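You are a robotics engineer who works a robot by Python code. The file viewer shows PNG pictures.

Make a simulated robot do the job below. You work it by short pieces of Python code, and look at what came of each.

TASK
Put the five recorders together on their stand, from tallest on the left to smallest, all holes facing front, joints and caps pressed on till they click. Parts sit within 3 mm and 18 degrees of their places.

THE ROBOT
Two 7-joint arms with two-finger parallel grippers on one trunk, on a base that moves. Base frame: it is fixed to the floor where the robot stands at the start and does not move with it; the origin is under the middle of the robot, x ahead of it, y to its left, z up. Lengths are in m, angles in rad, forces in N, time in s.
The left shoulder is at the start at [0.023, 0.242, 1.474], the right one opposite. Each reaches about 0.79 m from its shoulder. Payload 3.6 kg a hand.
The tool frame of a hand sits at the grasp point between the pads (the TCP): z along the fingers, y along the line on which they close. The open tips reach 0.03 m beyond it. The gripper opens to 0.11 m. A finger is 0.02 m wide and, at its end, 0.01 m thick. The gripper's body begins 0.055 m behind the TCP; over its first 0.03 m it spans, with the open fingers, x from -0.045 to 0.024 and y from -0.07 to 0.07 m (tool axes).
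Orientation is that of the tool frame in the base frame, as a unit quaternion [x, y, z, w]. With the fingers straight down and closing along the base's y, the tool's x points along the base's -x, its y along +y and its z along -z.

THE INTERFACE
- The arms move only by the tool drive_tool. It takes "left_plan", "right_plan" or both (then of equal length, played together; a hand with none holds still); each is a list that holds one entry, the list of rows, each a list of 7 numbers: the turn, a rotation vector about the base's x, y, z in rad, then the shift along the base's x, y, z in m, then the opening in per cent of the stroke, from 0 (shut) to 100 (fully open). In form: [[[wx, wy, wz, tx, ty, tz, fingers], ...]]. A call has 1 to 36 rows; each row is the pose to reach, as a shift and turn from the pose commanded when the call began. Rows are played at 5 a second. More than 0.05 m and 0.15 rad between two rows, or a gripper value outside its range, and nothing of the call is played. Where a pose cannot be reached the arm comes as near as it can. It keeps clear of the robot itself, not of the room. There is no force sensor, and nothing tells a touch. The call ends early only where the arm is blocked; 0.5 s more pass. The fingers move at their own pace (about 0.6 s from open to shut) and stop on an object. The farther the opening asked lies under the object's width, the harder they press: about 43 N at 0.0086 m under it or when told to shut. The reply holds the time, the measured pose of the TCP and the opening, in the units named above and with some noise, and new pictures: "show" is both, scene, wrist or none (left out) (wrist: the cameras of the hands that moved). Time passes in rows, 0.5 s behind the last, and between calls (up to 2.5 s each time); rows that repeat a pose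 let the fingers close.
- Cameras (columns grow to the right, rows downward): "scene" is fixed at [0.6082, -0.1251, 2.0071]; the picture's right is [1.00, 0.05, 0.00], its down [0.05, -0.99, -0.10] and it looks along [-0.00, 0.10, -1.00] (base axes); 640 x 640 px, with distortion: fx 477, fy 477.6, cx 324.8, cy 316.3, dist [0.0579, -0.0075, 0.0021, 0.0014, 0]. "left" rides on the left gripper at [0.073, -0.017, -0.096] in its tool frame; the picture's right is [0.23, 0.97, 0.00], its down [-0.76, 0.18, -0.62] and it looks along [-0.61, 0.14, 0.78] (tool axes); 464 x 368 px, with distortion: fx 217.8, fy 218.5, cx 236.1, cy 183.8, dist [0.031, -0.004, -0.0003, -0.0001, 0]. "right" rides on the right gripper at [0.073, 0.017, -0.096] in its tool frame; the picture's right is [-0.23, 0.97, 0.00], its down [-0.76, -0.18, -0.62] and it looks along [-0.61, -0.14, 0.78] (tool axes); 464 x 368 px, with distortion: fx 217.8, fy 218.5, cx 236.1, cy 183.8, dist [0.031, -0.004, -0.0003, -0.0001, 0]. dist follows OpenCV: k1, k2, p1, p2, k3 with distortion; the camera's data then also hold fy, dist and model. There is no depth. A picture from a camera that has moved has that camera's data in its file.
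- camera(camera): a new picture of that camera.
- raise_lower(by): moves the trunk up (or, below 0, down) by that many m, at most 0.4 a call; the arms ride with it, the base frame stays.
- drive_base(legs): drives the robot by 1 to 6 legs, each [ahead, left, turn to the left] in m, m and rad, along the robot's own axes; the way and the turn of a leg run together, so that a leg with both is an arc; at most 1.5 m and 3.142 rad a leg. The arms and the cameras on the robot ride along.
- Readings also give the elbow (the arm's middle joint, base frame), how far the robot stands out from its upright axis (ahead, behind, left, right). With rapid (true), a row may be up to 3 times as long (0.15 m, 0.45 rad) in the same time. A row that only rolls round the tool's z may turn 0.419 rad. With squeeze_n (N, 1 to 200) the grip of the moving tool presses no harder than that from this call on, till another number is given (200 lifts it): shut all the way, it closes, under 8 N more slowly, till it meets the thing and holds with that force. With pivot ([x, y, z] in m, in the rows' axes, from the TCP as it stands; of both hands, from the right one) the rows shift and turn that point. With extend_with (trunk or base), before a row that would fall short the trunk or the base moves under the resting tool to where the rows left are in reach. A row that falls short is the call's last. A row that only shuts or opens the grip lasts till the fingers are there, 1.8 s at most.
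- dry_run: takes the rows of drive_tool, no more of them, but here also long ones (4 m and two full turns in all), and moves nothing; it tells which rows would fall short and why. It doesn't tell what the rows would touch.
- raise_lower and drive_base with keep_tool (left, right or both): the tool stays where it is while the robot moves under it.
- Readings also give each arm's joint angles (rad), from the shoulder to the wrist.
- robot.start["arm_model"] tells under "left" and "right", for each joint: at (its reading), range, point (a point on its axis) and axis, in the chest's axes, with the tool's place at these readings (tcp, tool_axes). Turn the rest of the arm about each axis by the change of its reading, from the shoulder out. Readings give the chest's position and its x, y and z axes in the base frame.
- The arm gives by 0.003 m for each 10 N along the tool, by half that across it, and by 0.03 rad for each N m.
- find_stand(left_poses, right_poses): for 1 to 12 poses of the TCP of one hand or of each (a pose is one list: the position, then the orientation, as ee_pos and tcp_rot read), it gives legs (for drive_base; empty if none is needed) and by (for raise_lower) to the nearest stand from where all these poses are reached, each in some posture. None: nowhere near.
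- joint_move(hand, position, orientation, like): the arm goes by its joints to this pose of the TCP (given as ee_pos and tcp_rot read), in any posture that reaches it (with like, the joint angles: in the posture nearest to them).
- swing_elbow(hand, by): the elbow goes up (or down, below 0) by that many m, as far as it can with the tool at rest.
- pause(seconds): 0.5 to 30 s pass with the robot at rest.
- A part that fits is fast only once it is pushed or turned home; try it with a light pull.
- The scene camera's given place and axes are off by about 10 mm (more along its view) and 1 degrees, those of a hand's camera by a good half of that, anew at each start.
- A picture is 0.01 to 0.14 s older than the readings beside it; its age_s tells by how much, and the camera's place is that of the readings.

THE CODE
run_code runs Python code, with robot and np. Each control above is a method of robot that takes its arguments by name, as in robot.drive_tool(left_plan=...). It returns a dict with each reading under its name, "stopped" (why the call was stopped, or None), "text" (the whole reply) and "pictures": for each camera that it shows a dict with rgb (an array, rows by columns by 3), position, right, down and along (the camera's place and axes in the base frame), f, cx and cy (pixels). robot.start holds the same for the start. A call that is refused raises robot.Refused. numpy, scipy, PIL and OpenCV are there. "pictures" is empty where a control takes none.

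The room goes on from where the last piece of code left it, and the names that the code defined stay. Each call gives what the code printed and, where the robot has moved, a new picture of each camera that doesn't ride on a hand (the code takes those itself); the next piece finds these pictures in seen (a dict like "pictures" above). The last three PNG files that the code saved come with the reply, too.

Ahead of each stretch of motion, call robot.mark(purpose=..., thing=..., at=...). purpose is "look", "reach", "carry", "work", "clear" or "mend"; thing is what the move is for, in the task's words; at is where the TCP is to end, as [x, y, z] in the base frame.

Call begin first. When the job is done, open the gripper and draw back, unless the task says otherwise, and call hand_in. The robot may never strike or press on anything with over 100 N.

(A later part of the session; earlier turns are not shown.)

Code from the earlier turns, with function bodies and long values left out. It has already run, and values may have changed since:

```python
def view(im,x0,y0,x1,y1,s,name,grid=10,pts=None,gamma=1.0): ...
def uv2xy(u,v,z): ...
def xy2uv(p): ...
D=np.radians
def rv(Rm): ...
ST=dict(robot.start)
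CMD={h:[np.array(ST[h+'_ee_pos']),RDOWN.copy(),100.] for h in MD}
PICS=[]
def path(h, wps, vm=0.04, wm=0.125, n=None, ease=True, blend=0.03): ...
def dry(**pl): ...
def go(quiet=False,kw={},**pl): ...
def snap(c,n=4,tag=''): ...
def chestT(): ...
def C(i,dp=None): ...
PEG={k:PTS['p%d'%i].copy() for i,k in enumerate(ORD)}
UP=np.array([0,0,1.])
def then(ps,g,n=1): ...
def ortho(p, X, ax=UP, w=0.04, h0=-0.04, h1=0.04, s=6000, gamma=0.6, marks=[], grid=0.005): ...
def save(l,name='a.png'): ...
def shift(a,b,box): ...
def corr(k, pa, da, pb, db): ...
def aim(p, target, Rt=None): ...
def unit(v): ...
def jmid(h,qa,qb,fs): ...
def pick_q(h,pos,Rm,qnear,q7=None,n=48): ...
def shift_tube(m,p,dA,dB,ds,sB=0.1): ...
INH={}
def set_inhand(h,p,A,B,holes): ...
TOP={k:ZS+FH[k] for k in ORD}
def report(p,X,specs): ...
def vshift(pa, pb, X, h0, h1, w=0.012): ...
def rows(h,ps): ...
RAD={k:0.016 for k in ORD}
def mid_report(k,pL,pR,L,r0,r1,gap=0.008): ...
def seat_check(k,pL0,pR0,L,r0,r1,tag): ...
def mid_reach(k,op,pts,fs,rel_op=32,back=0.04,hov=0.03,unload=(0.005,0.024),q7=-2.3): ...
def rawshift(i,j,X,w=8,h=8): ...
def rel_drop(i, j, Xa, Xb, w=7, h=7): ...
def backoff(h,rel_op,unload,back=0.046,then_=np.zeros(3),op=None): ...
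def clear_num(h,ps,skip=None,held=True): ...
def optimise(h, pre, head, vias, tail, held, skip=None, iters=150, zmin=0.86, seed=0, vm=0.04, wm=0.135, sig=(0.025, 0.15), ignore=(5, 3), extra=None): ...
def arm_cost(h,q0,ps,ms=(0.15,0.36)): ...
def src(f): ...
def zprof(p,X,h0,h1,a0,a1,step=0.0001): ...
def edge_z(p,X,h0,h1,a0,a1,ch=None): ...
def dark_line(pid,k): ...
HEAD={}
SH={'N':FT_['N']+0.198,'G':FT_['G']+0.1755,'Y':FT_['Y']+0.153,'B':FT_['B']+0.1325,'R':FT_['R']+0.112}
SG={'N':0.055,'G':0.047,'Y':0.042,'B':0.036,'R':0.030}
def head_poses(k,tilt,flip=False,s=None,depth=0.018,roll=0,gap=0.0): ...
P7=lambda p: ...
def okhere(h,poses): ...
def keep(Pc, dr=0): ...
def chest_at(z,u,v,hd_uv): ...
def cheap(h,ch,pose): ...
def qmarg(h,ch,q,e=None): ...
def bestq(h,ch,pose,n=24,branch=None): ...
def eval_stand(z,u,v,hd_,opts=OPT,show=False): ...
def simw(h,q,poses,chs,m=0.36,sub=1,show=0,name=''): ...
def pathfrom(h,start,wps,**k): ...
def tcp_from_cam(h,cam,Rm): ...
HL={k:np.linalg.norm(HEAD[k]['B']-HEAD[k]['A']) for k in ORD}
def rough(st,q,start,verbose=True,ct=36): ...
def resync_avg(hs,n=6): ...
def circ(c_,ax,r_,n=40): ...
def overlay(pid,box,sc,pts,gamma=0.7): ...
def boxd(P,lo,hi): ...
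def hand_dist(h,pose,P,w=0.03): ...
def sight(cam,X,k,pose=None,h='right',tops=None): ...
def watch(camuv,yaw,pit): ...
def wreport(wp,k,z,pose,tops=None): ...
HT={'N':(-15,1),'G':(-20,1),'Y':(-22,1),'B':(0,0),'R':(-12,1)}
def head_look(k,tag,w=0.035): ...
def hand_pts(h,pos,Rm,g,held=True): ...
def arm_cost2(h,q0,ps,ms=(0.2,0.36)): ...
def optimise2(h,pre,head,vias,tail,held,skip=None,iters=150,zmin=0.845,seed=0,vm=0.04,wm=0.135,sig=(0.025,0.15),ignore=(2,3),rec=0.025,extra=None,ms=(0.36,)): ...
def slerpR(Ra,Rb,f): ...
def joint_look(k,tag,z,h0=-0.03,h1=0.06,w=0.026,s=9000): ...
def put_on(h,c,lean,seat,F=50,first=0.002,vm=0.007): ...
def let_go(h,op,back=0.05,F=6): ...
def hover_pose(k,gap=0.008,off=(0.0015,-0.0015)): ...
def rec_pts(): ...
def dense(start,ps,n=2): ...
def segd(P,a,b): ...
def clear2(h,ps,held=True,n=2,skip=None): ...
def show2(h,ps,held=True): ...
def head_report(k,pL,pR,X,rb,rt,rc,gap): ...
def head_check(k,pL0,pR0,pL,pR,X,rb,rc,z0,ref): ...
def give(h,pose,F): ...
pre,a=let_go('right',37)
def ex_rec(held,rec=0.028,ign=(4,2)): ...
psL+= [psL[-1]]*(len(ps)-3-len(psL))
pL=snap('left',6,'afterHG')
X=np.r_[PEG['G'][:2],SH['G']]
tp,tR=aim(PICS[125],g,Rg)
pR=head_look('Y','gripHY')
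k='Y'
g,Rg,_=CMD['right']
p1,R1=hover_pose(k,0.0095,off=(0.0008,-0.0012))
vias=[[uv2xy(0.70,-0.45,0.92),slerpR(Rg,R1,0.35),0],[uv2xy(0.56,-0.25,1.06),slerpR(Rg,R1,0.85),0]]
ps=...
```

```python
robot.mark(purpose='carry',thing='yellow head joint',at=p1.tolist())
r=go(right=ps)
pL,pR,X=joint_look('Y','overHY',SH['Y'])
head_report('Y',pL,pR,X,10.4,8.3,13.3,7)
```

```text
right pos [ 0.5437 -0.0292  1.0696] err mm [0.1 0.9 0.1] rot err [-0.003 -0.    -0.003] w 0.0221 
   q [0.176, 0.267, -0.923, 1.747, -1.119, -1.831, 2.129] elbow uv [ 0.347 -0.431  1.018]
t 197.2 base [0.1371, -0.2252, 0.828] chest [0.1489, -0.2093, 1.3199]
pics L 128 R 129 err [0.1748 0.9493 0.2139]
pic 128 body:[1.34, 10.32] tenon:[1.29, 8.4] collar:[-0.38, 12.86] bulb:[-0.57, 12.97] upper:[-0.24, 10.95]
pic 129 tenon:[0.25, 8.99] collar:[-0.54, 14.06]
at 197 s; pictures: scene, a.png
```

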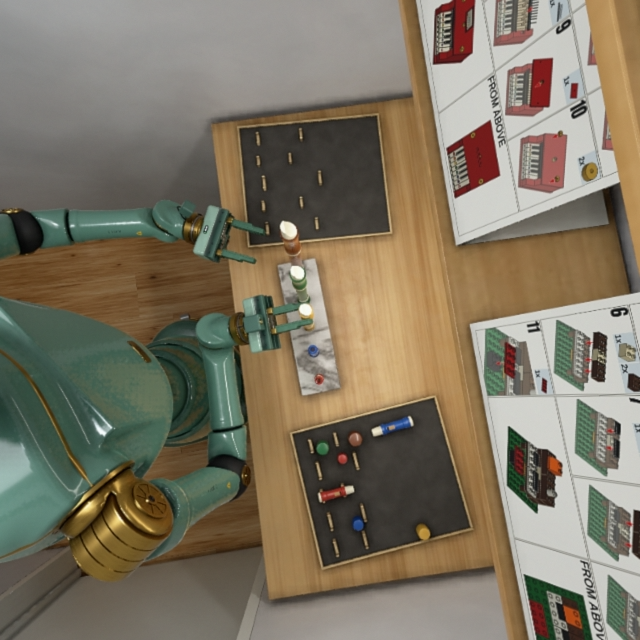

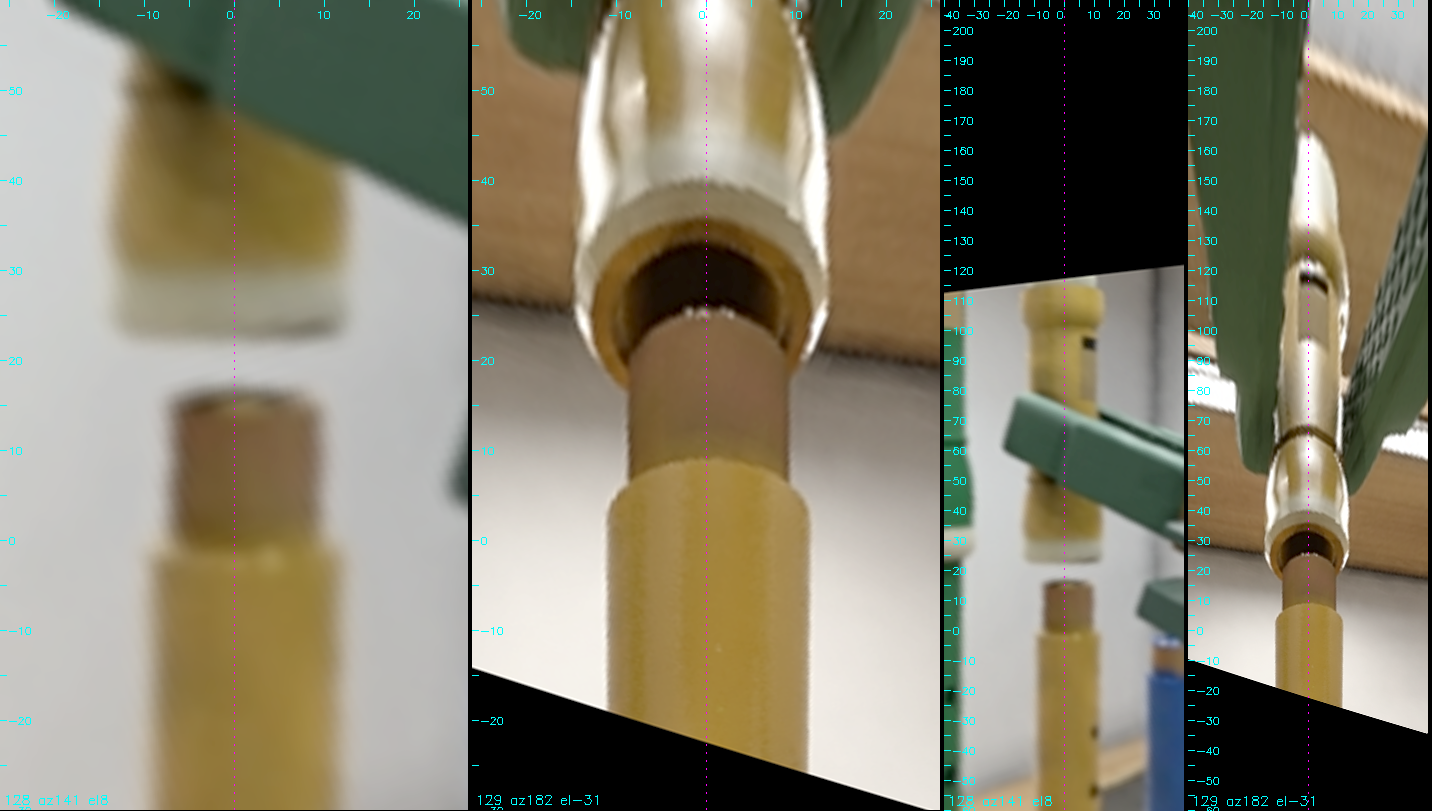

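```python
c=corr('Y',pR,0.75,pL,1.72);lean=np.zeros(3);print(c*1e3,lean)
ps=put_on('right',c,lean,0.024,F=49,first=0.003);print(len(ps),(ps[-1][0]-HOME[0])*1e3,rv(ps[-1][1]@HOME[1].T))
robot.mark(purpose='work',thing='yellow head joint',at=HOME[0].tolist())
pL0,pR0=pL,pR
r=go(right=ps)
pL,pR,X=joint_look('Y','setHY',SH['Y'])
head_check('Y',pL0,pR0,pL,pR,X,10.3,13.2,22.8,'GN')
```

```text
[-1.7533 -0.7982  0.    ] [0. 0. 0.]
8 [-1.2342 -0.3085 -8.3732] [-0.007  0.03   0.   ]
right pos [ 0.5391 -0.0297  1.0465] err mm [-1.5  1.5  9.4] rot err [ 0.009 -0.034 -0.003] w 0.0221 
   q [0.157, 0.239, -0.913, 1.655, -1.154, -1.836, 2.218] elbow uv [ 0.337 -0.425  1.016]
t 198.9 base [0.1371, -0.2252, 0.828] chest [0.1465, -0.2087, 1.3208]
pics L 130 R 131 err [-0.8826  1.1625  9.7545]
pic 130 body:[1.52, 10.45] bulb:[1.6, 12.9] upper:[2.05, 11.21]
in hand (array([0.0536, 0.0671]), 0.9383958111494737)
rim 22.32 22.39 shoulder -1.33 -1.26
collar top before 29.54 after 4.69
camera shift [(-0.4, -0.66), (-1.07, -0.16)]
at 199 s; pictures: scene, a.png, b.png
```

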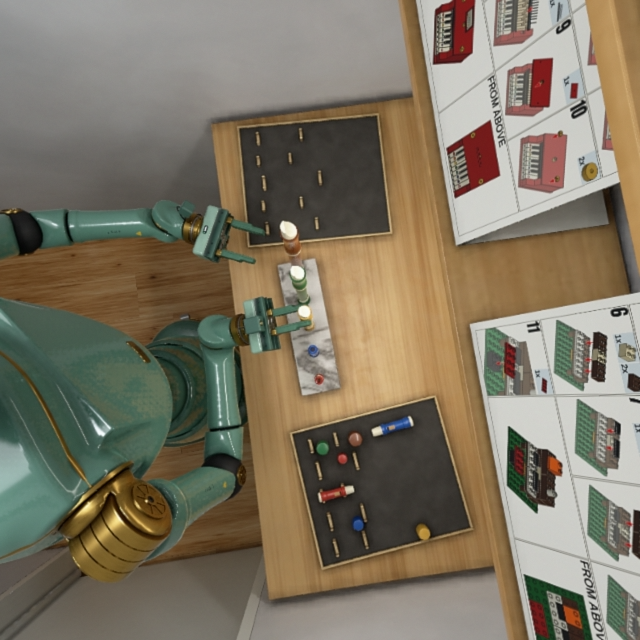

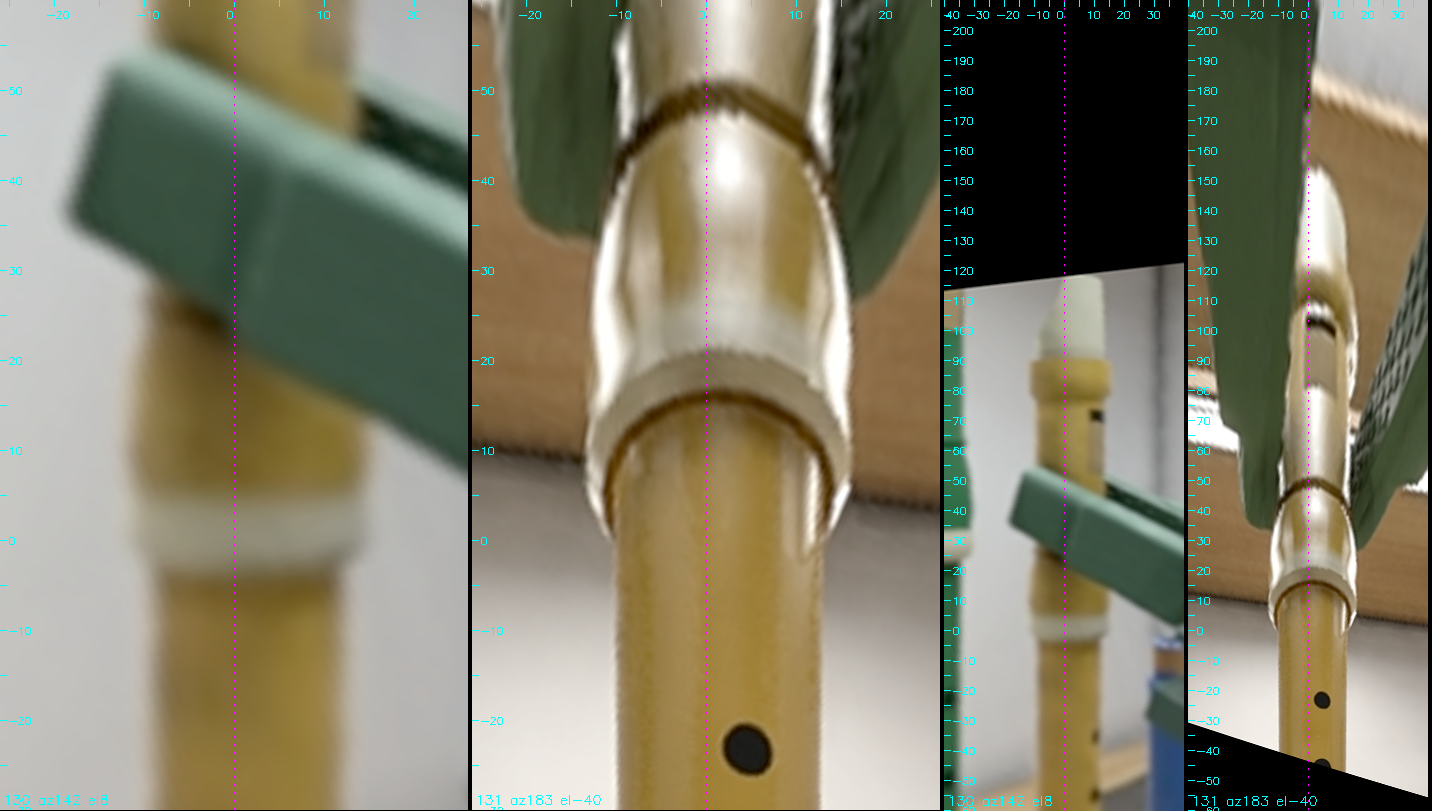

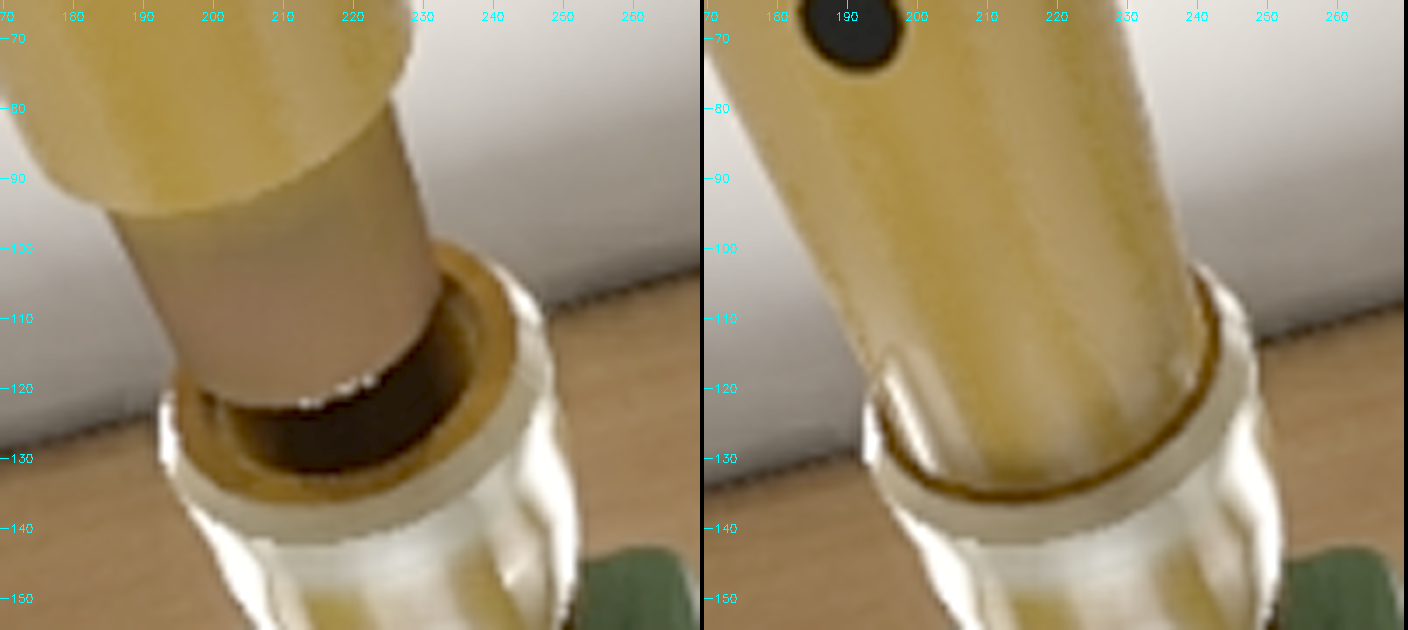

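```python
pre,a=let_go('right',34);INH_last=INH['right'];INH['right']=None
TOP['Y']=SH['Y']+HL['Y'];RAD['Y']=0.014
shift_tube(HEAD['B'],118,-0.3,-1.0,0);HEAD['B']['A'][2]=HEAD['B']['B'][2]=0.8008;SG['B']=0.037
HT['B']=(12,0)
(g,Rg),(pB,RB)=head_poses('B',D(12),False,depth=0.0228)
print(bestq('right',chestT(),(g,Rg)),bestq('right',chestT(),(pB+UP*0.02,RB)))
vias=[[uv2xy(0.47,-0.28,1.0),slerpR(a[1],Rg,0.15),37],[uv2xy(0.58,-0.40,0.94),slerpR(a[1],Rg,0.55),38]]
ps=optimise2('right',pre,[a],vias,[(g+UP*0.04,Rg,38)],False,iters=220,ignore=(2,3),rec=0.02,extra=ex_rec(False,0.028,(6,1)))
show2('right',ps,False);Q,_=simw('right',ST['right_joint angles'],ps,chestT(),show=6);print('low',np.round(clear_num('right',ps,held=False)[:,0],3))
r=dry(right=ps)
```

```text
(np.float64(0.11438641002782879), array([ 0.2452,  0.4588,  0.2234,  1.1919,  0.8184, -1.5484,  0.5974]), 'reach') (np.float64(0.04941010326213047), array([-0.1172,  0.2635, -0.6335,  2.2173, -0.6576, -1.6677, -1.472 ]), 'keep')
cost 1.81 -> 0.79
   m0.15 j 0.153 fold 0.082 reach 0.144 keep 0.048 wall 0.050 tab 0.120 sing 0.210 err 0.000 dq 0.24 q [ 0.34  1.   -0.57  1.34  1.29 -1.27  0.99]
   m0.36 j 0.153 fold 0.082 reach 0.144 keep 0.048 wall 0.050 tab 0.120 sing 0.210 err 0.000 dq 0.24 q [ 0.34  1.   -0.57  1.34  1.29 -1.27  0.99]
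  vias [[0.484, -0.328, 0.958], [0.675, -0.4, 0.892]]
Y-14 Y-8 Y3 Y3 Y7 Y20 Y26 B27 B32 R31 R27 R27 R35 R31 R34 R47 R61 R81 R97 R104 R112
forearm min 0.091
    0 [ 0.15  0.25 -0.91  1.66 -1.15 -1.83  2.22] elb [ 0.34 -0.43  1.02]
    6 [-0.11  0.33 -0.88  1.84 -1.08 -1.88  2.26] elb [ 0.29 -0.5   1.02]
   12 [-0.39  0.77 -0.49  2.17 -0.31 -1.58  2.11] elb [ 0.33 -0.63  1.1 ]
   18 [ 0.16  1.08 -0.52  1.59  1.05 -1.16  1.24] elb [ 0.46 -0.6   1.16]
   20 [ 0.34  1.   -0.57  1.34  1.29 -1.27  0.99] elb [ 0.48 -0.57  1.15]
low [0.905 0.905 0.905 0.899 0.887 0.882 0.879 0.877 0.876 0.872 0.872 0.876 0.88  0.886 0.885 0.874 0.863 0.853 0.843 0.835 0.832]
dry: every row is in reach
at 199 s; pictures: scene
```

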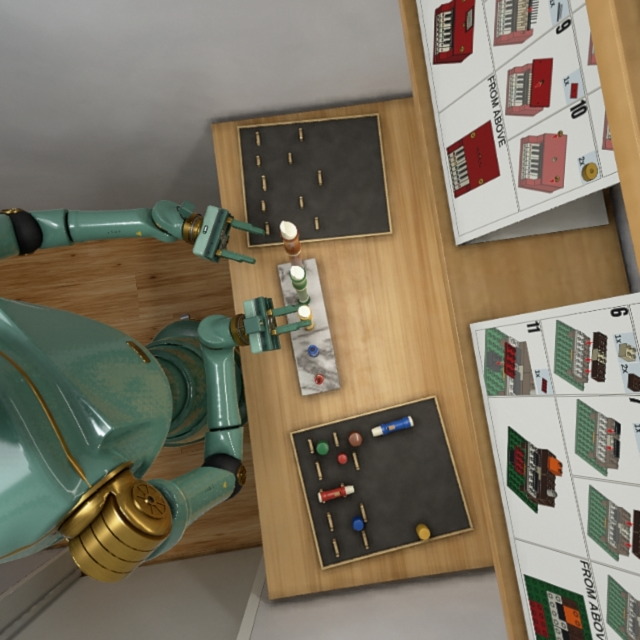

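```python
psB=ps;gB,RgB=g,Rg
Q2,_=simw('right',Q[-1],pathfrom('right',ps[-1],[(g,Rg,38)]),chestT());qg=Q2[-1]
sv=(ST['right_joint angles'],CMD['right']);ST['right_joint angles']=list(qg);CMD['right']=[g,Rg,0]
try:
    m=HEAD['B'];ax=unit(m['B']-m['A']);INH['right']=dict(A=Rg.T@(m['A']-g),ax=Rg.T@ax,holes=Rg.T@UP,L=HL['B'],r=0.013)
    p1,R1=hover_pose('B',0.0095,off=(0,0));qb=pick_q('right',p1+UP*0.02,R1,qg,-1.2);print(qg,qb)
    Rs=jmid('right',qg,qb,[0.3,0.55,0.8])
    vias=[[uv2xy(0.70,-0.40,0.93),Rs[0],0],[uv2xy(0.64,-0.36,1.0),Rs[1],0],[uv2xy(0.57,-0.28,1.06),Rs[2],0]]
    ps=optimise2('right',[],[(g+UP*0.04,Rg,0)],vias,[(p1+UP*0.02,R1,0),(p1,R1,0)],True,iters=260,ignore=(2,3),rec=0.015,extra=ex_rec(True,0.027,(2,4)))
    viasB=LASTV;show2('right',ps);Q3,_=simw('right',qg,ps,chestT(),show=4)
finally:
    ST['right_joint angles'],CMD['right']=sv;INH['right']=None
```

```text
[ 0.3504  0.9082 -0.5859  1.1919  1.2234 -1.1785  0.8994] [ 0.2906  0.5712 -1.0552  2.2823 -0.0359 -2.3728 -0.9114]
cost 4.38 -> 1.06
   m0.15 j 0.037 fold 0.034 reach 0.128 keep 0.041 wall 0.089 tab 0.187 sing 0.060 err 0.000 dq 0.17 q [ 0.45  0.64 -1.26  2.23  0.22 -2.58 -0.58]
   m0.36 j 0.046 fold 0.034 reach 0.128 keep 0.041 wall 0.089 tab 0.183 sing 0.067 err 0.000 dq 0.17 q [ 0.42  0.63 -1.23  2.23  0.17 -2.54 -0.63]
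  vias [[0.734, -0.411, 0.941], [0.717, -0.372, 1.002], [0.669, -0.343, 1.038]]
R115 R117 R122 R131 R134 R135 R136 R135 R125 R114 R104 R97 R92 R89 R89 R86 R85 R86 R83 R78 R75 R73 R64 B44 B32 B34 B25 B21 B9
forearm min 0.104
    0 [ 0.34  0.95 -0.58  1.26  1.25 -1.22  0.94] elb [ 0.48 -0.56  1.14]
    4 [ 0.4   1.08 -0.63  1.49  1.28 -1.47  0.79] elb [ 0.49 -0.58  1.18]
    8 [ 0.45  1.15 -0.7   1.69  1.19 -1.63  0.55] elb [ 0.49 -0.59  1.2 ]
   12 [ 0.46  1.2  -0.78  1.89  0.98 -1.69  0.3 ] elb [ 0.49 -0.6   1.21]
   16 [ 0.46  1.22 -0.88  2.06  0.73 -1.78  0.06] elb [ 0.49 -0.6   1.21]
   20 [ 0.45  1.23 -1.04  2.18  0.42 -1.88 -0.19] elb [ 0.49 -0.6   1.21]
   24 [ 0.44  0.97 -1.14  2.31  0.3  -2.29 -0.44] elb [ 0.48 -0.56  1.14]
   28 [ 0.42  0.63 -1.23  2.23  0.17 -2.54 -0.63] elb [ 0.45 -0.48  1.07]
at 199 s; pictures: none, as the robot has not moved
```

```python
robot.mark(purpose='clear',thing='yellow head joint',at=a[0].tolist())
r=go(right=psB[:2])
robot.mark(purpose='reach',thing='blue head joint',at=gB.tolist())
r=go(right=psB[3:])
pR=head_look('B','preHB');pL=snap('left',6,'afterHY');X=np.r_[PEG['Y'][:2],SH['Y']]
report(pL,X,[('body',-42,-28,10.1),('body',-22,-8,10.3),('bulb',10,18,13),('upper',35,50,11.2),('top',82,88,13)])
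save([view(pL['rgb'],200,0,464,300,2.5,None,grid=40,gamma=0.7),ortho(C(pL),np.r_[PEG['B'][:2],SH['B']],w=0.025,h0=-0.03,h1=0.04,s=8000)],'b.png')
```

```text
right pos [ 0.5397 -0.029   1.0427] err mm [-2.   1.9 -1.8] rot err [-0.003 -0.006 -0.004] w 0.0379 
   q [0.154, 0.237, -0.915, 1.656, -1.154, -1.834, 2.211] elbow uv [ 0.334 -0.429  1.014]
t 199.7 base [0.1371, -0.2252, 0.828] chest [0.149, -0.2095, 1.3203]
right pos [ 0.7953 -0.2603  0.8617] err mm [-0.4  0.1 -1.4] rot err [ 0.003 -0.002  0.004] w 0.0417 
   q [0.326, 1.005, -0.56, 1.353, 1.29, -1.269, 0.993] elbow uv [ 0.477 -0.577  1.151]
t 203.8 base [0.1371, -0.2252, 0.828] chest [0.1491, -0.2084, 1.3189]
pic 132 [-0.0503  0.2971 -1.1475]
pic 133 body:[0.76, 10.74] body:[0.14, 10.29] bulb:[1.25, 13.87] upper:[0.4, 11.01] top:[0.57, 13.2]
at 204 s; pictures: scene, a.png, b.png
```

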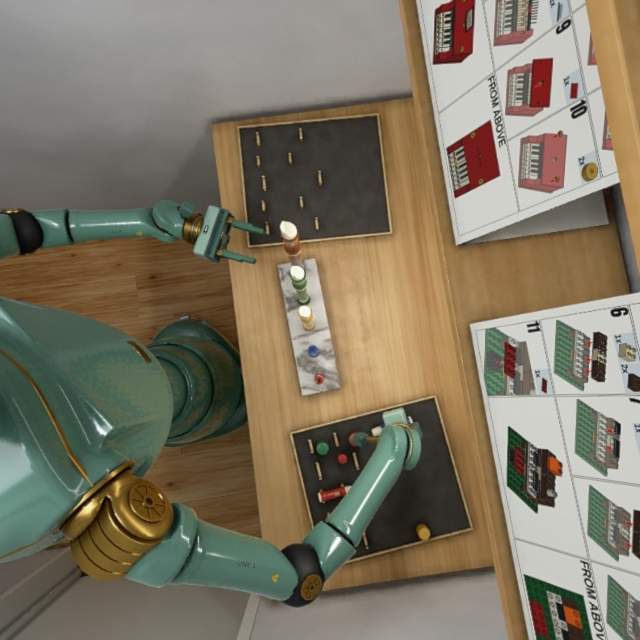

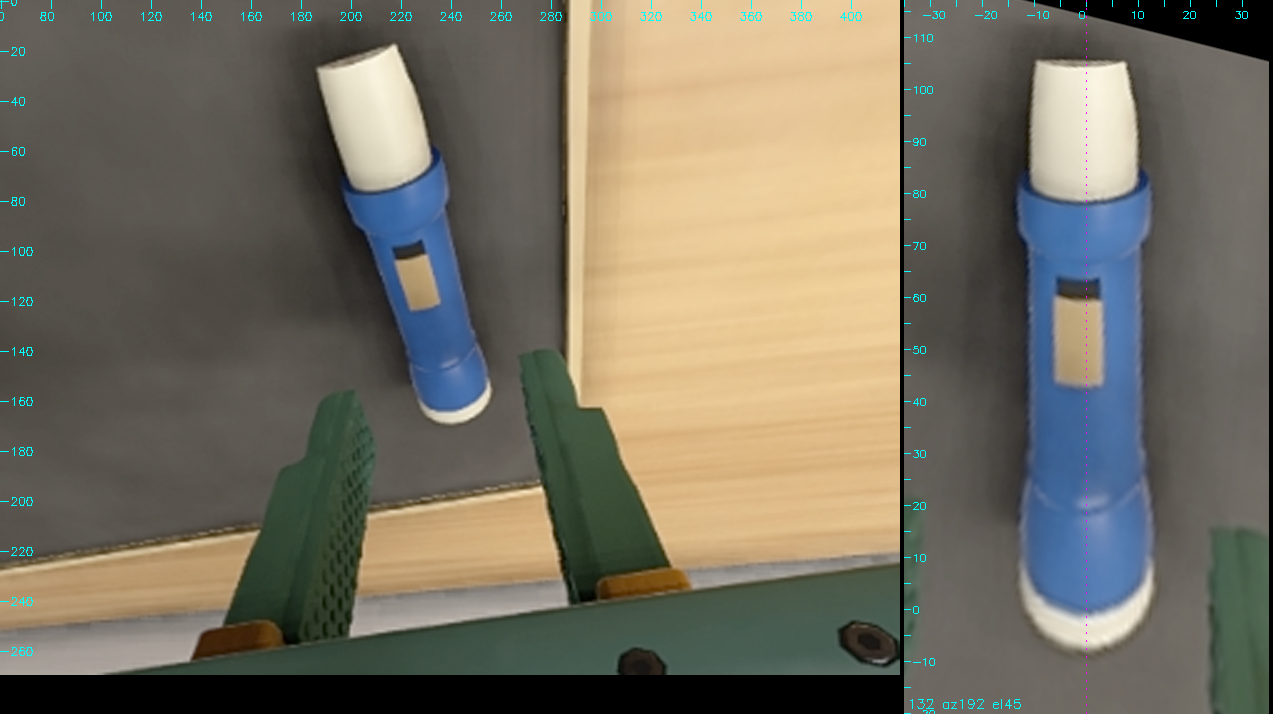

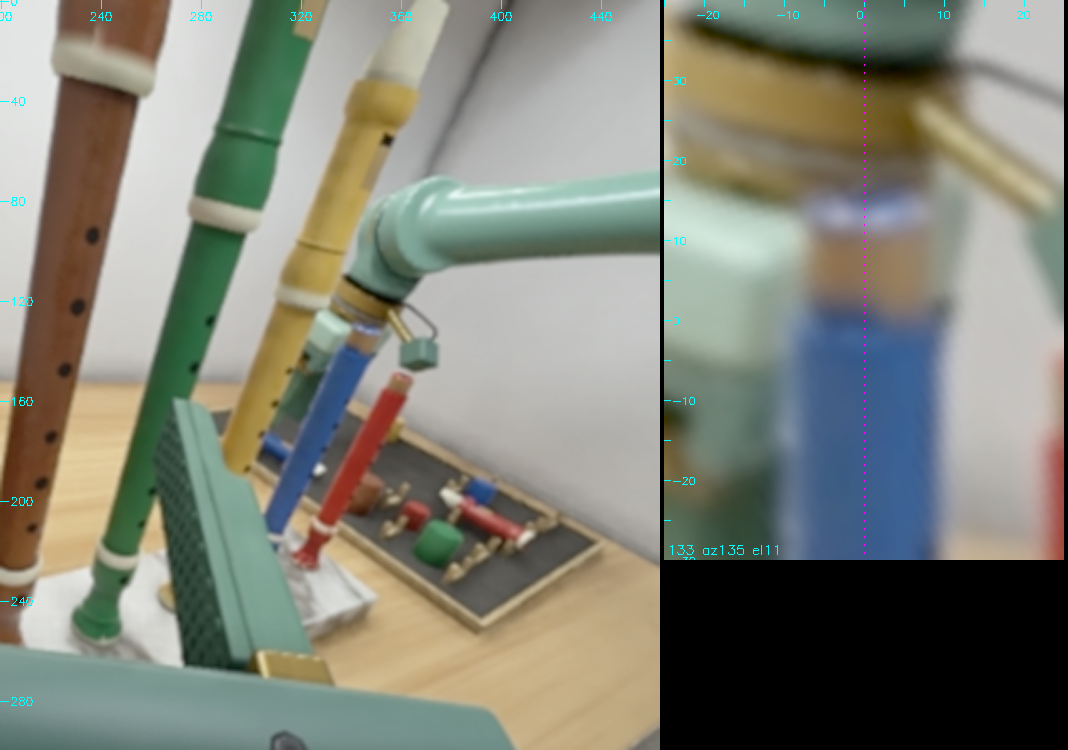

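```python
shift_tube(HEAD['B'],132,0.2,-0.55,2.2);SG['B']=0.039
(g,Rg),_=head_poses('B',D(12),False,depth=0.0228)
tp,tR=aim(PICS[132],g,Rg);print(tp-CMD['right'][0],np.degrees(rv(tR@CMD['right'][1].T)))
print('tip z',min((g+Rg@np.array([x,0,0.03]))[2] for x in (-.01,.01)))
robot.mark(purpose='reach',thing='blue head joint',at=tp.tolist())
r=go(right=then(path('right',[(tp,tR,38)],vm=0.02),0,1))
pR=head_look('B','gripHB')
```

```text
[-0.0038 -0.0018 -0.039 ] [-0.3379 -0.0618 -0.0259]
tip z 0.7916963585279704
right pos [ 0.7914 -0.2608  0.8226] err mm [-0.5  1.4 -1.5] rot err [0.    0.002 0.004] w 0.0197 
   q [0.328, 0.923, -0.583, 1.237, 1.216, -1.189, 0.93] elbow uv [ 0.472 -0.56   1.133]
t 205.7 base [0.1371, -0.2252, 0.828] chest [0.1491, -0.2084, 1.3189]
pic 134 [-0.4376  1.0686 -0.8509]
at 206 s; pictures: scene, a.png
```

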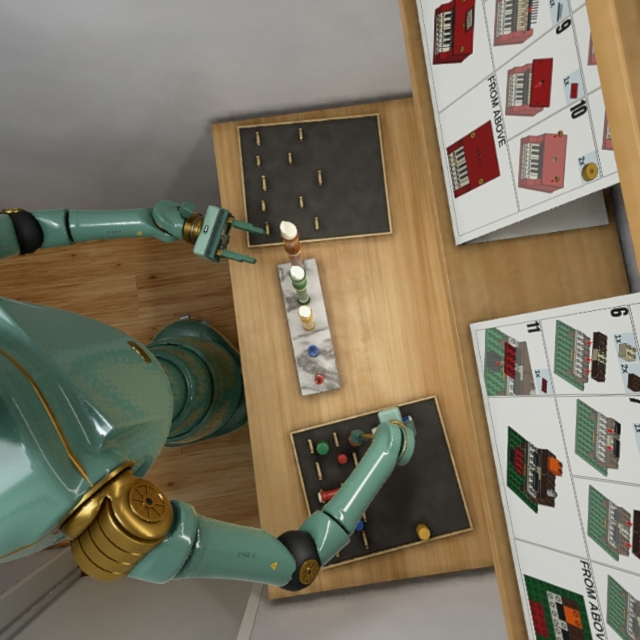

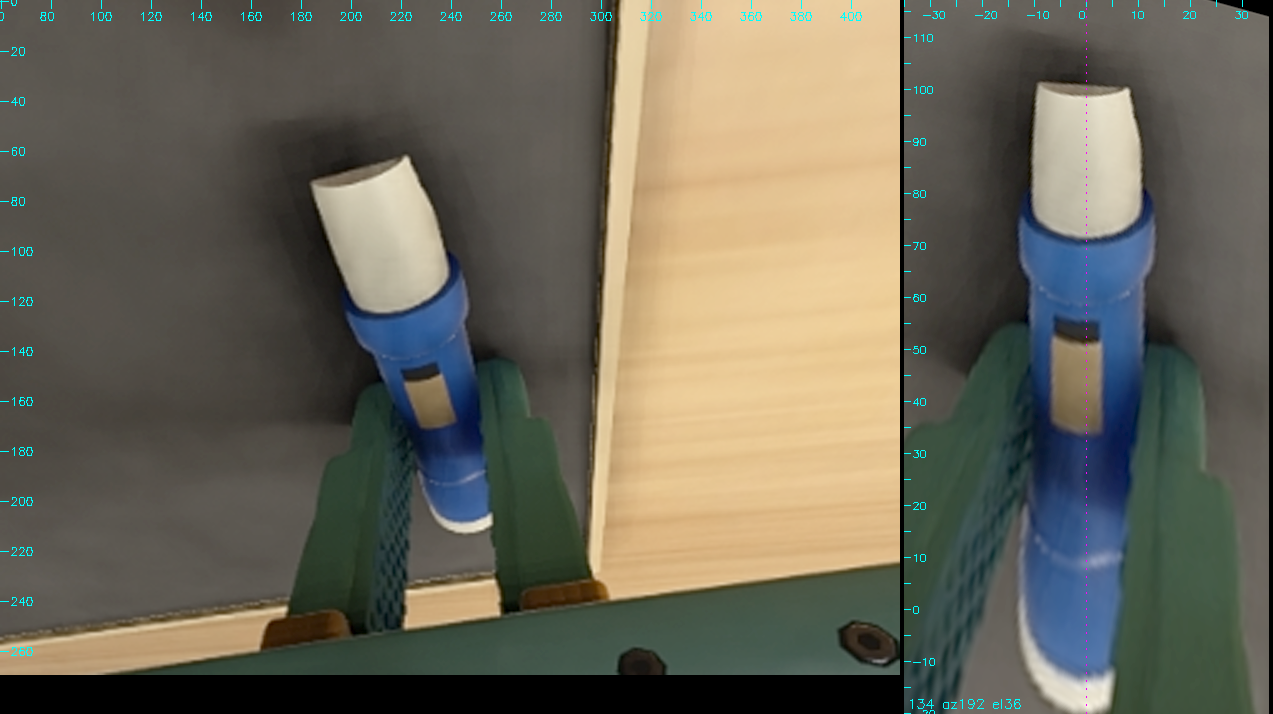

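```python
shift_tube(HEAD['B'],134,-0.3,0.3,-1.5)
set_inhand('right',pR,HEAD['B']['A'],HEAD['B']['B'],UP);INH['right']['r']=0.013
k='B';g,Rg,_=CMD['right'];p1,R1=hover_pose(k,0.007,off=(0.0,0.0));print(xy2uv(p1))
ps=optimise2('right',[],[(g+UP*0.04,Rg,0)],viasB,[(p1+UP*0.02,R1,0),(p1,R1,0)],True,iters=160,ignore=(2,3),rec=0.015,extra=ex_rec(True,0.027,(2,4)),seed=1,wm=0.14)
for x in ps:x[2]=0
show2('right',ps);print('low',np.round(clear_num('right',ps)[:5,0],3));Q,_=simw('right',ST['right_joint angles'],ps,chestT(),show=6);r=dry(right=ps)
print('hands',min(hand_dist('right',x,hand_pts('left',*CMD['left'],held=False)[0]).min() for x in ps))
```

```text
{'A': array([-0.0393, -0.0007,  0.032 ]), 'ax': array([ 0.9786,  0.0042, -0.2057]), 'holes': array([-0.2057, -0.0037, -0.9786]), 'L': np.float64(0.10716632566369665)}
[ 0.5295 -0.1996  1.0511]
cost 1.04 -> 1.03
   m0.15 j 0.039 fold 0.033 reach 0.137 keep 0.036 wall 0.081 tab 0.182 sing 0.062 err 0.000 dq 0.14 q [ 0.43  0.63 -1.25  2.24  0.19 -2.57 -0.61]
   m0.36 j 0.047 fold 0.033 reach 0.137 keep 0.036 wall 0.081 tab 0.179 sing 0.068 err 0.000 dq 0.14 q [ 0.41  0.62 -1.22  2.24  0.14 -2.53 -0.66]
  vias [[0.72, -0.418, 0.947], [0.709, -0.397, 0.962], [0.657, -0.365, 1.014]]
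R114 R116 R122 R133 R132 R133 R136 R132 R119 R107 R96 R89 R85 R84 R83 R75 R69 R65 R63 R62 R56 R48 R39 R35 B27 B32 B20 B18 B7
forearm min 0.079
low [0.805 0.833 0.847 0.86  0.873]
    0 [ 0.32  0.97 -0.57  1.31  1.25 -1.23  0.98] elb [ 0.48 -0.57  1.14]
    6 [ 0.42  1.16 -0.65  1.62  1.37 -1.64  0.66] elb [ 0.49 -0.59  1.2 ]
   12 [ 0.4   1.19 -0.8   1.89  0.91 -1.7   0.35] elb [ 0.49 -0.6   1.2 ]
   18 [ 0.36  1.21 -1.03  2.11  0.4  -1.9   0.06] elb [ 0.48 -0.61  1.19]
   24 [ 0.4   0.97 -1.18  2.3   0.19 -2.31 -0.41] elb [ 0.47 -0.56  1.13]
   28 [ 0.41  0.62 -1.22  2.24  0.14 -2.53 -0.66] elb [ 0.45 -0.48  1.07]
dry: every row is in reach
hands 0.14883846392862438
at 206 s; pictures: scene
```

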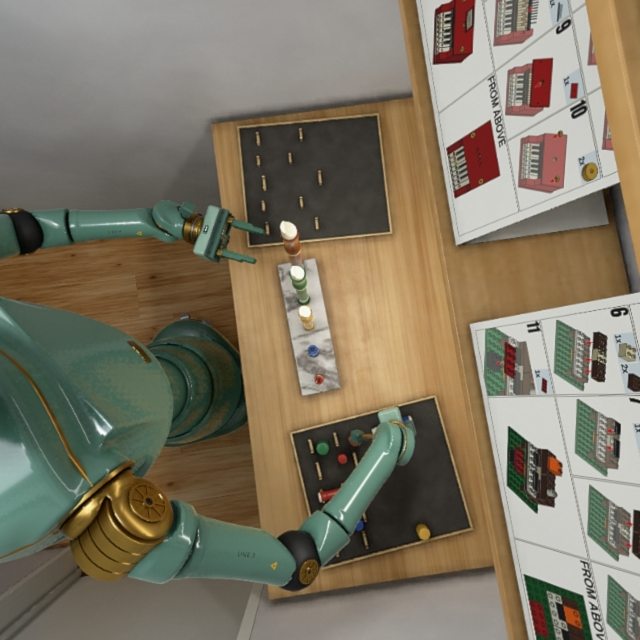

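```python
robot.mark(purpose='carry',thing='blue head joint',at=p1.tolist())
r=go(right=ps)
pL,pR,X=joint_look('B','overHB',SH['B'],h0=-0.05,h1=0.04)
report(pL,X,[('body',-22,-8,9.3),('tenon',4,10,7.4),('collar',25,28,12),('bulb',30,36,11.8),('upper',80,90,10.2),('top',96,102,12)])
report(pR,X,[('body',-55,-45,9.3),('body',-35,-25,9.6),('up',75,82,10.6),('top',94,100,12.6)])
save(view(pR['rgb'],180,140,300,260,7,None,gamma=0.6),'b.png')
```

```text
right pos [ 0.5582 -0.097   1.0509] err mm [ 0.7 -0.2 -0.2] rot err [ 0.002 -0.002 -0.004] w 0.0197 
   q [0.41, 0.621, -1.229, 2.232, 0.152, -2.543, -0.642] elbow uv [ 0.446 -0.481  1.072]
t 211.9 base [0.1371, -0.2252, 0.828] chest [0.1491, -0.2083, 1.3188]
pics L 135 R 136 err [ 0.3502  0.4345 -0.9284]
pic 135 body:[0.18, 9.2] tenon:[-0.01, 7.54] collar:[0.99, 11.09] bulb:[0.35, 11.78] upper:[0.54, 10.06] top:[0.43, 11.9]
pic 136 body:[0.41, 10.2] body:[0.5, 10.39] up:[-0.26, 10.57] top:[-0.33, 12.64]
at 212 s; pictures: scene, a.png, b.png
```

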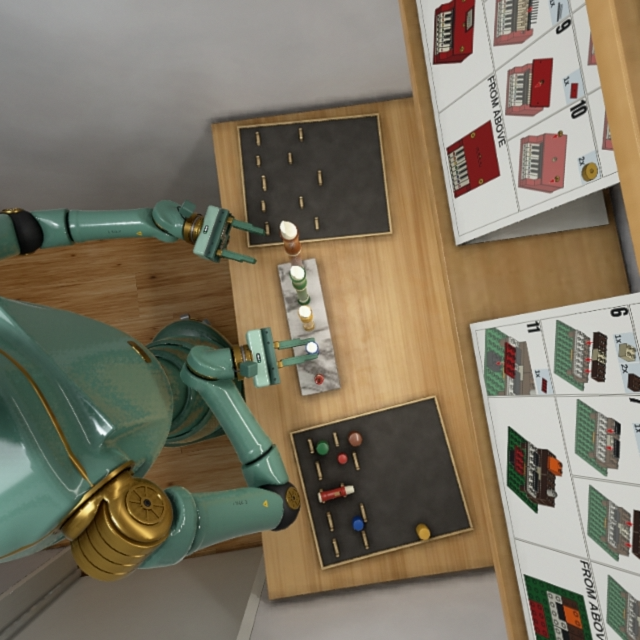

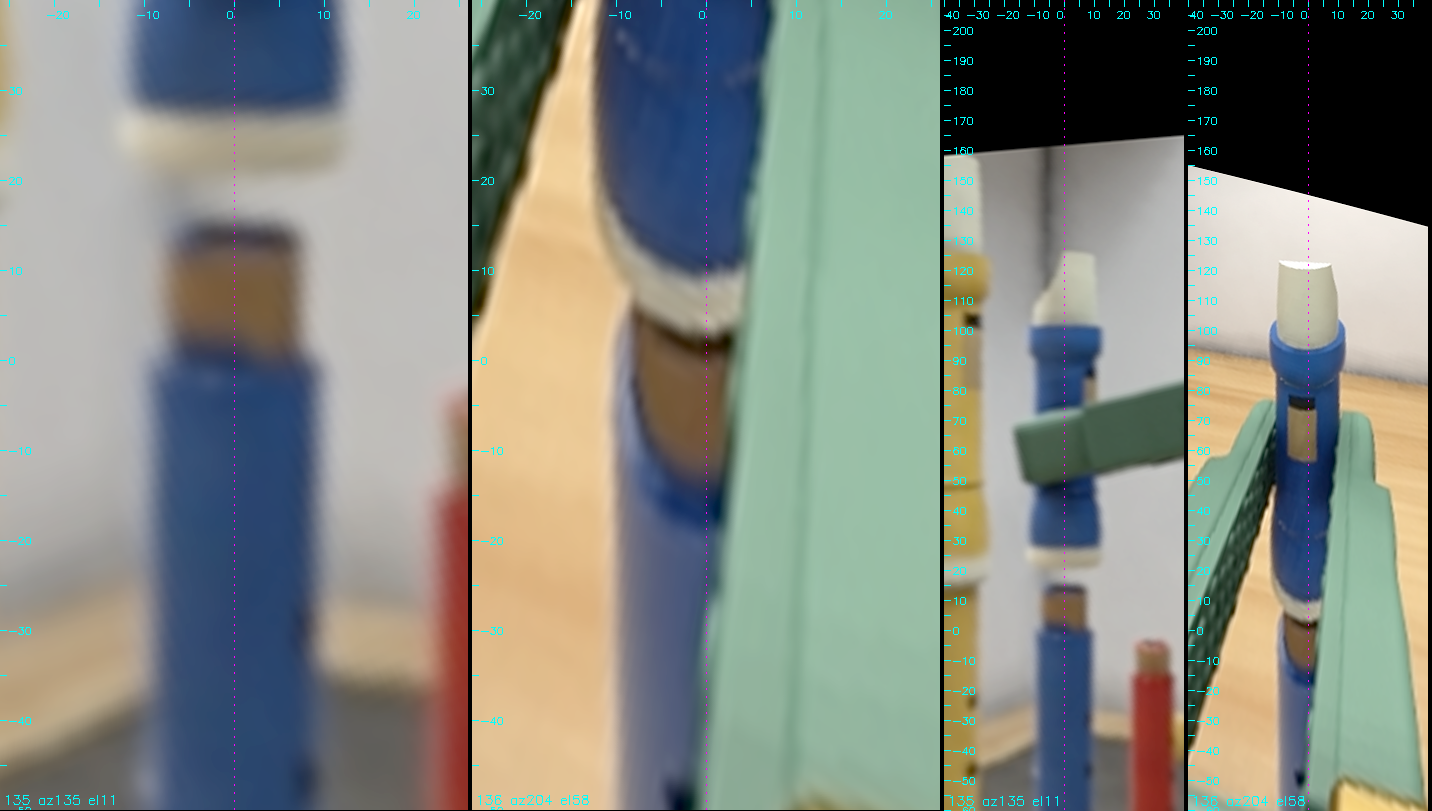

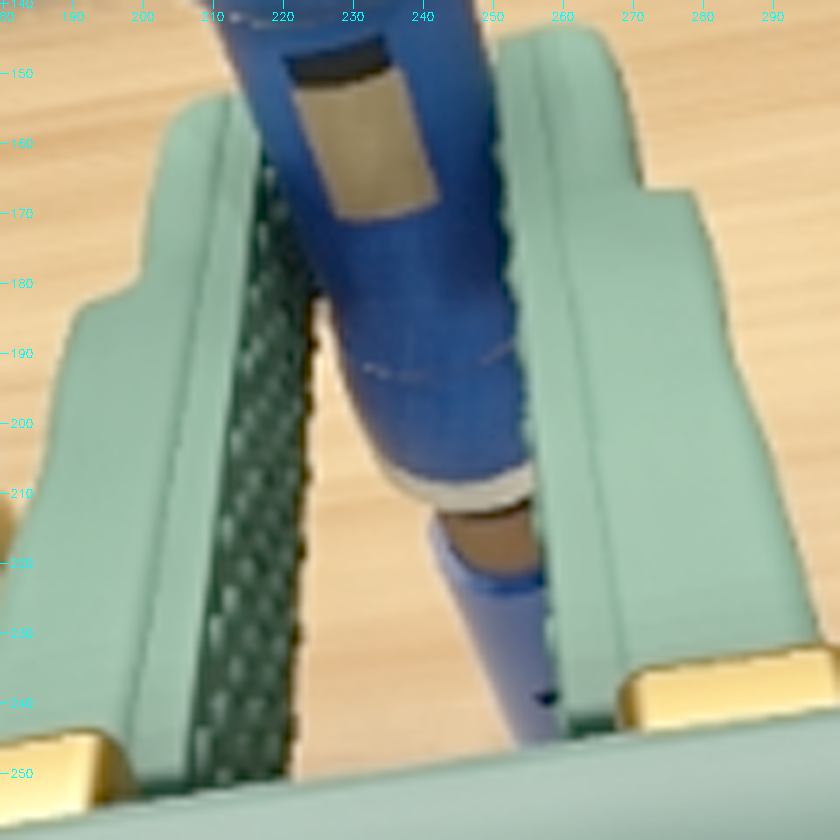

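```python
c=corr('B',pR,-0.15,pL,-0.28);lean=np.zeros(3);print(c*1e3,lean)
ps=put_on('right',c,lean,0.0215,F=50,first=0.003);print(len(ps),(ps[-1][0]-HOME[0])*1e3,rv(ps[-1][1]@HOME[1].T))
robot.mark(purpose='work',thing='blue head joint',at=HOME[0].tolist())
pL0,pR0=pL,pR
r=go(right=ps)
pL,pR,X=joint_look('B','setHB',SH['B'],h0=-0.05,h1=0.04)
i0,i1=pL0['id'],pL['id']
report(pL,X,[('body',-22,-8,9.3),('bulb',8,15,11.8),('upper',58,68,10.2),('top',74,80,12)])
print('in hand',shift(pR0['rgb'],pR['rgb'],(200,100,255,175)))
print('rim',edge_z(i0,X,18,24,-9,-6),edge_z(i0,X,18,24,7,10),'shoulder',edge_z(i0,X,-3,4,-8.8,-8),edge_z(i0,X,-3,4,8.2,9))
print('collar top before',edge_z(i0,X,24.5,32,-8,0),'after',edge_z(i1,X,2.5,11,-8,0))
print('wood top before',edge_z(i0,X,97,107,-6,6),'after',edge_z(i1,X,75,85,-6,6))
print('camera shift',[vshift(i0,i1,np.r_[PEG[j][:2],SH[j]],-0.02,0.025,w=0.011) for j in 'YRG'])
save([view(p['rgb'],200,160,290,260,7,None,gamma=0.6) for p in (pR0,pR)],'b.png')
```

```text
[0.1615 0.235  0.    ] [0. 0. 0.]
8 [ 0.7317  0.186  -7.8174] [-0.0093  0.0335 -0.    ]
right pos [ 0.5573 -0.0952  1.0288] err mm [-1.1  1.2  7. ] rot err [ 0.007 -0.026 -0.004] w 0.0197 
   q [0.407, 0.625, -1.255, 2.168, 0.126, -2.485, -0.614] elbow uv [ 0.445 -0.483  1.071]
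t 213.9 base [0.1371, -0.2252, 0.828] chest [0.1479, -0.2099, 1.3202]
pics L 137 R 138 err [-0.2765  0.4155  7.2872]
pic 137 body:[-0.06, 9.23] bulb:[-0.13, 11.69] upper:[-0.43, 10.14] top:[-0.58, 11.93]
in hand (array([-0.0163, -0.1638]), 0.986738598785266)
rim 22.17 20.73 shoulder -0.43 0.45
collar top before 27.32 after 3.61
wood top before 101.81 after 77.44
camera shift [(0.11, -1.08), (0.22, -1.19), (0.16, -1.0)]
at 214 s; pictures: scene, a.png, b.png
```

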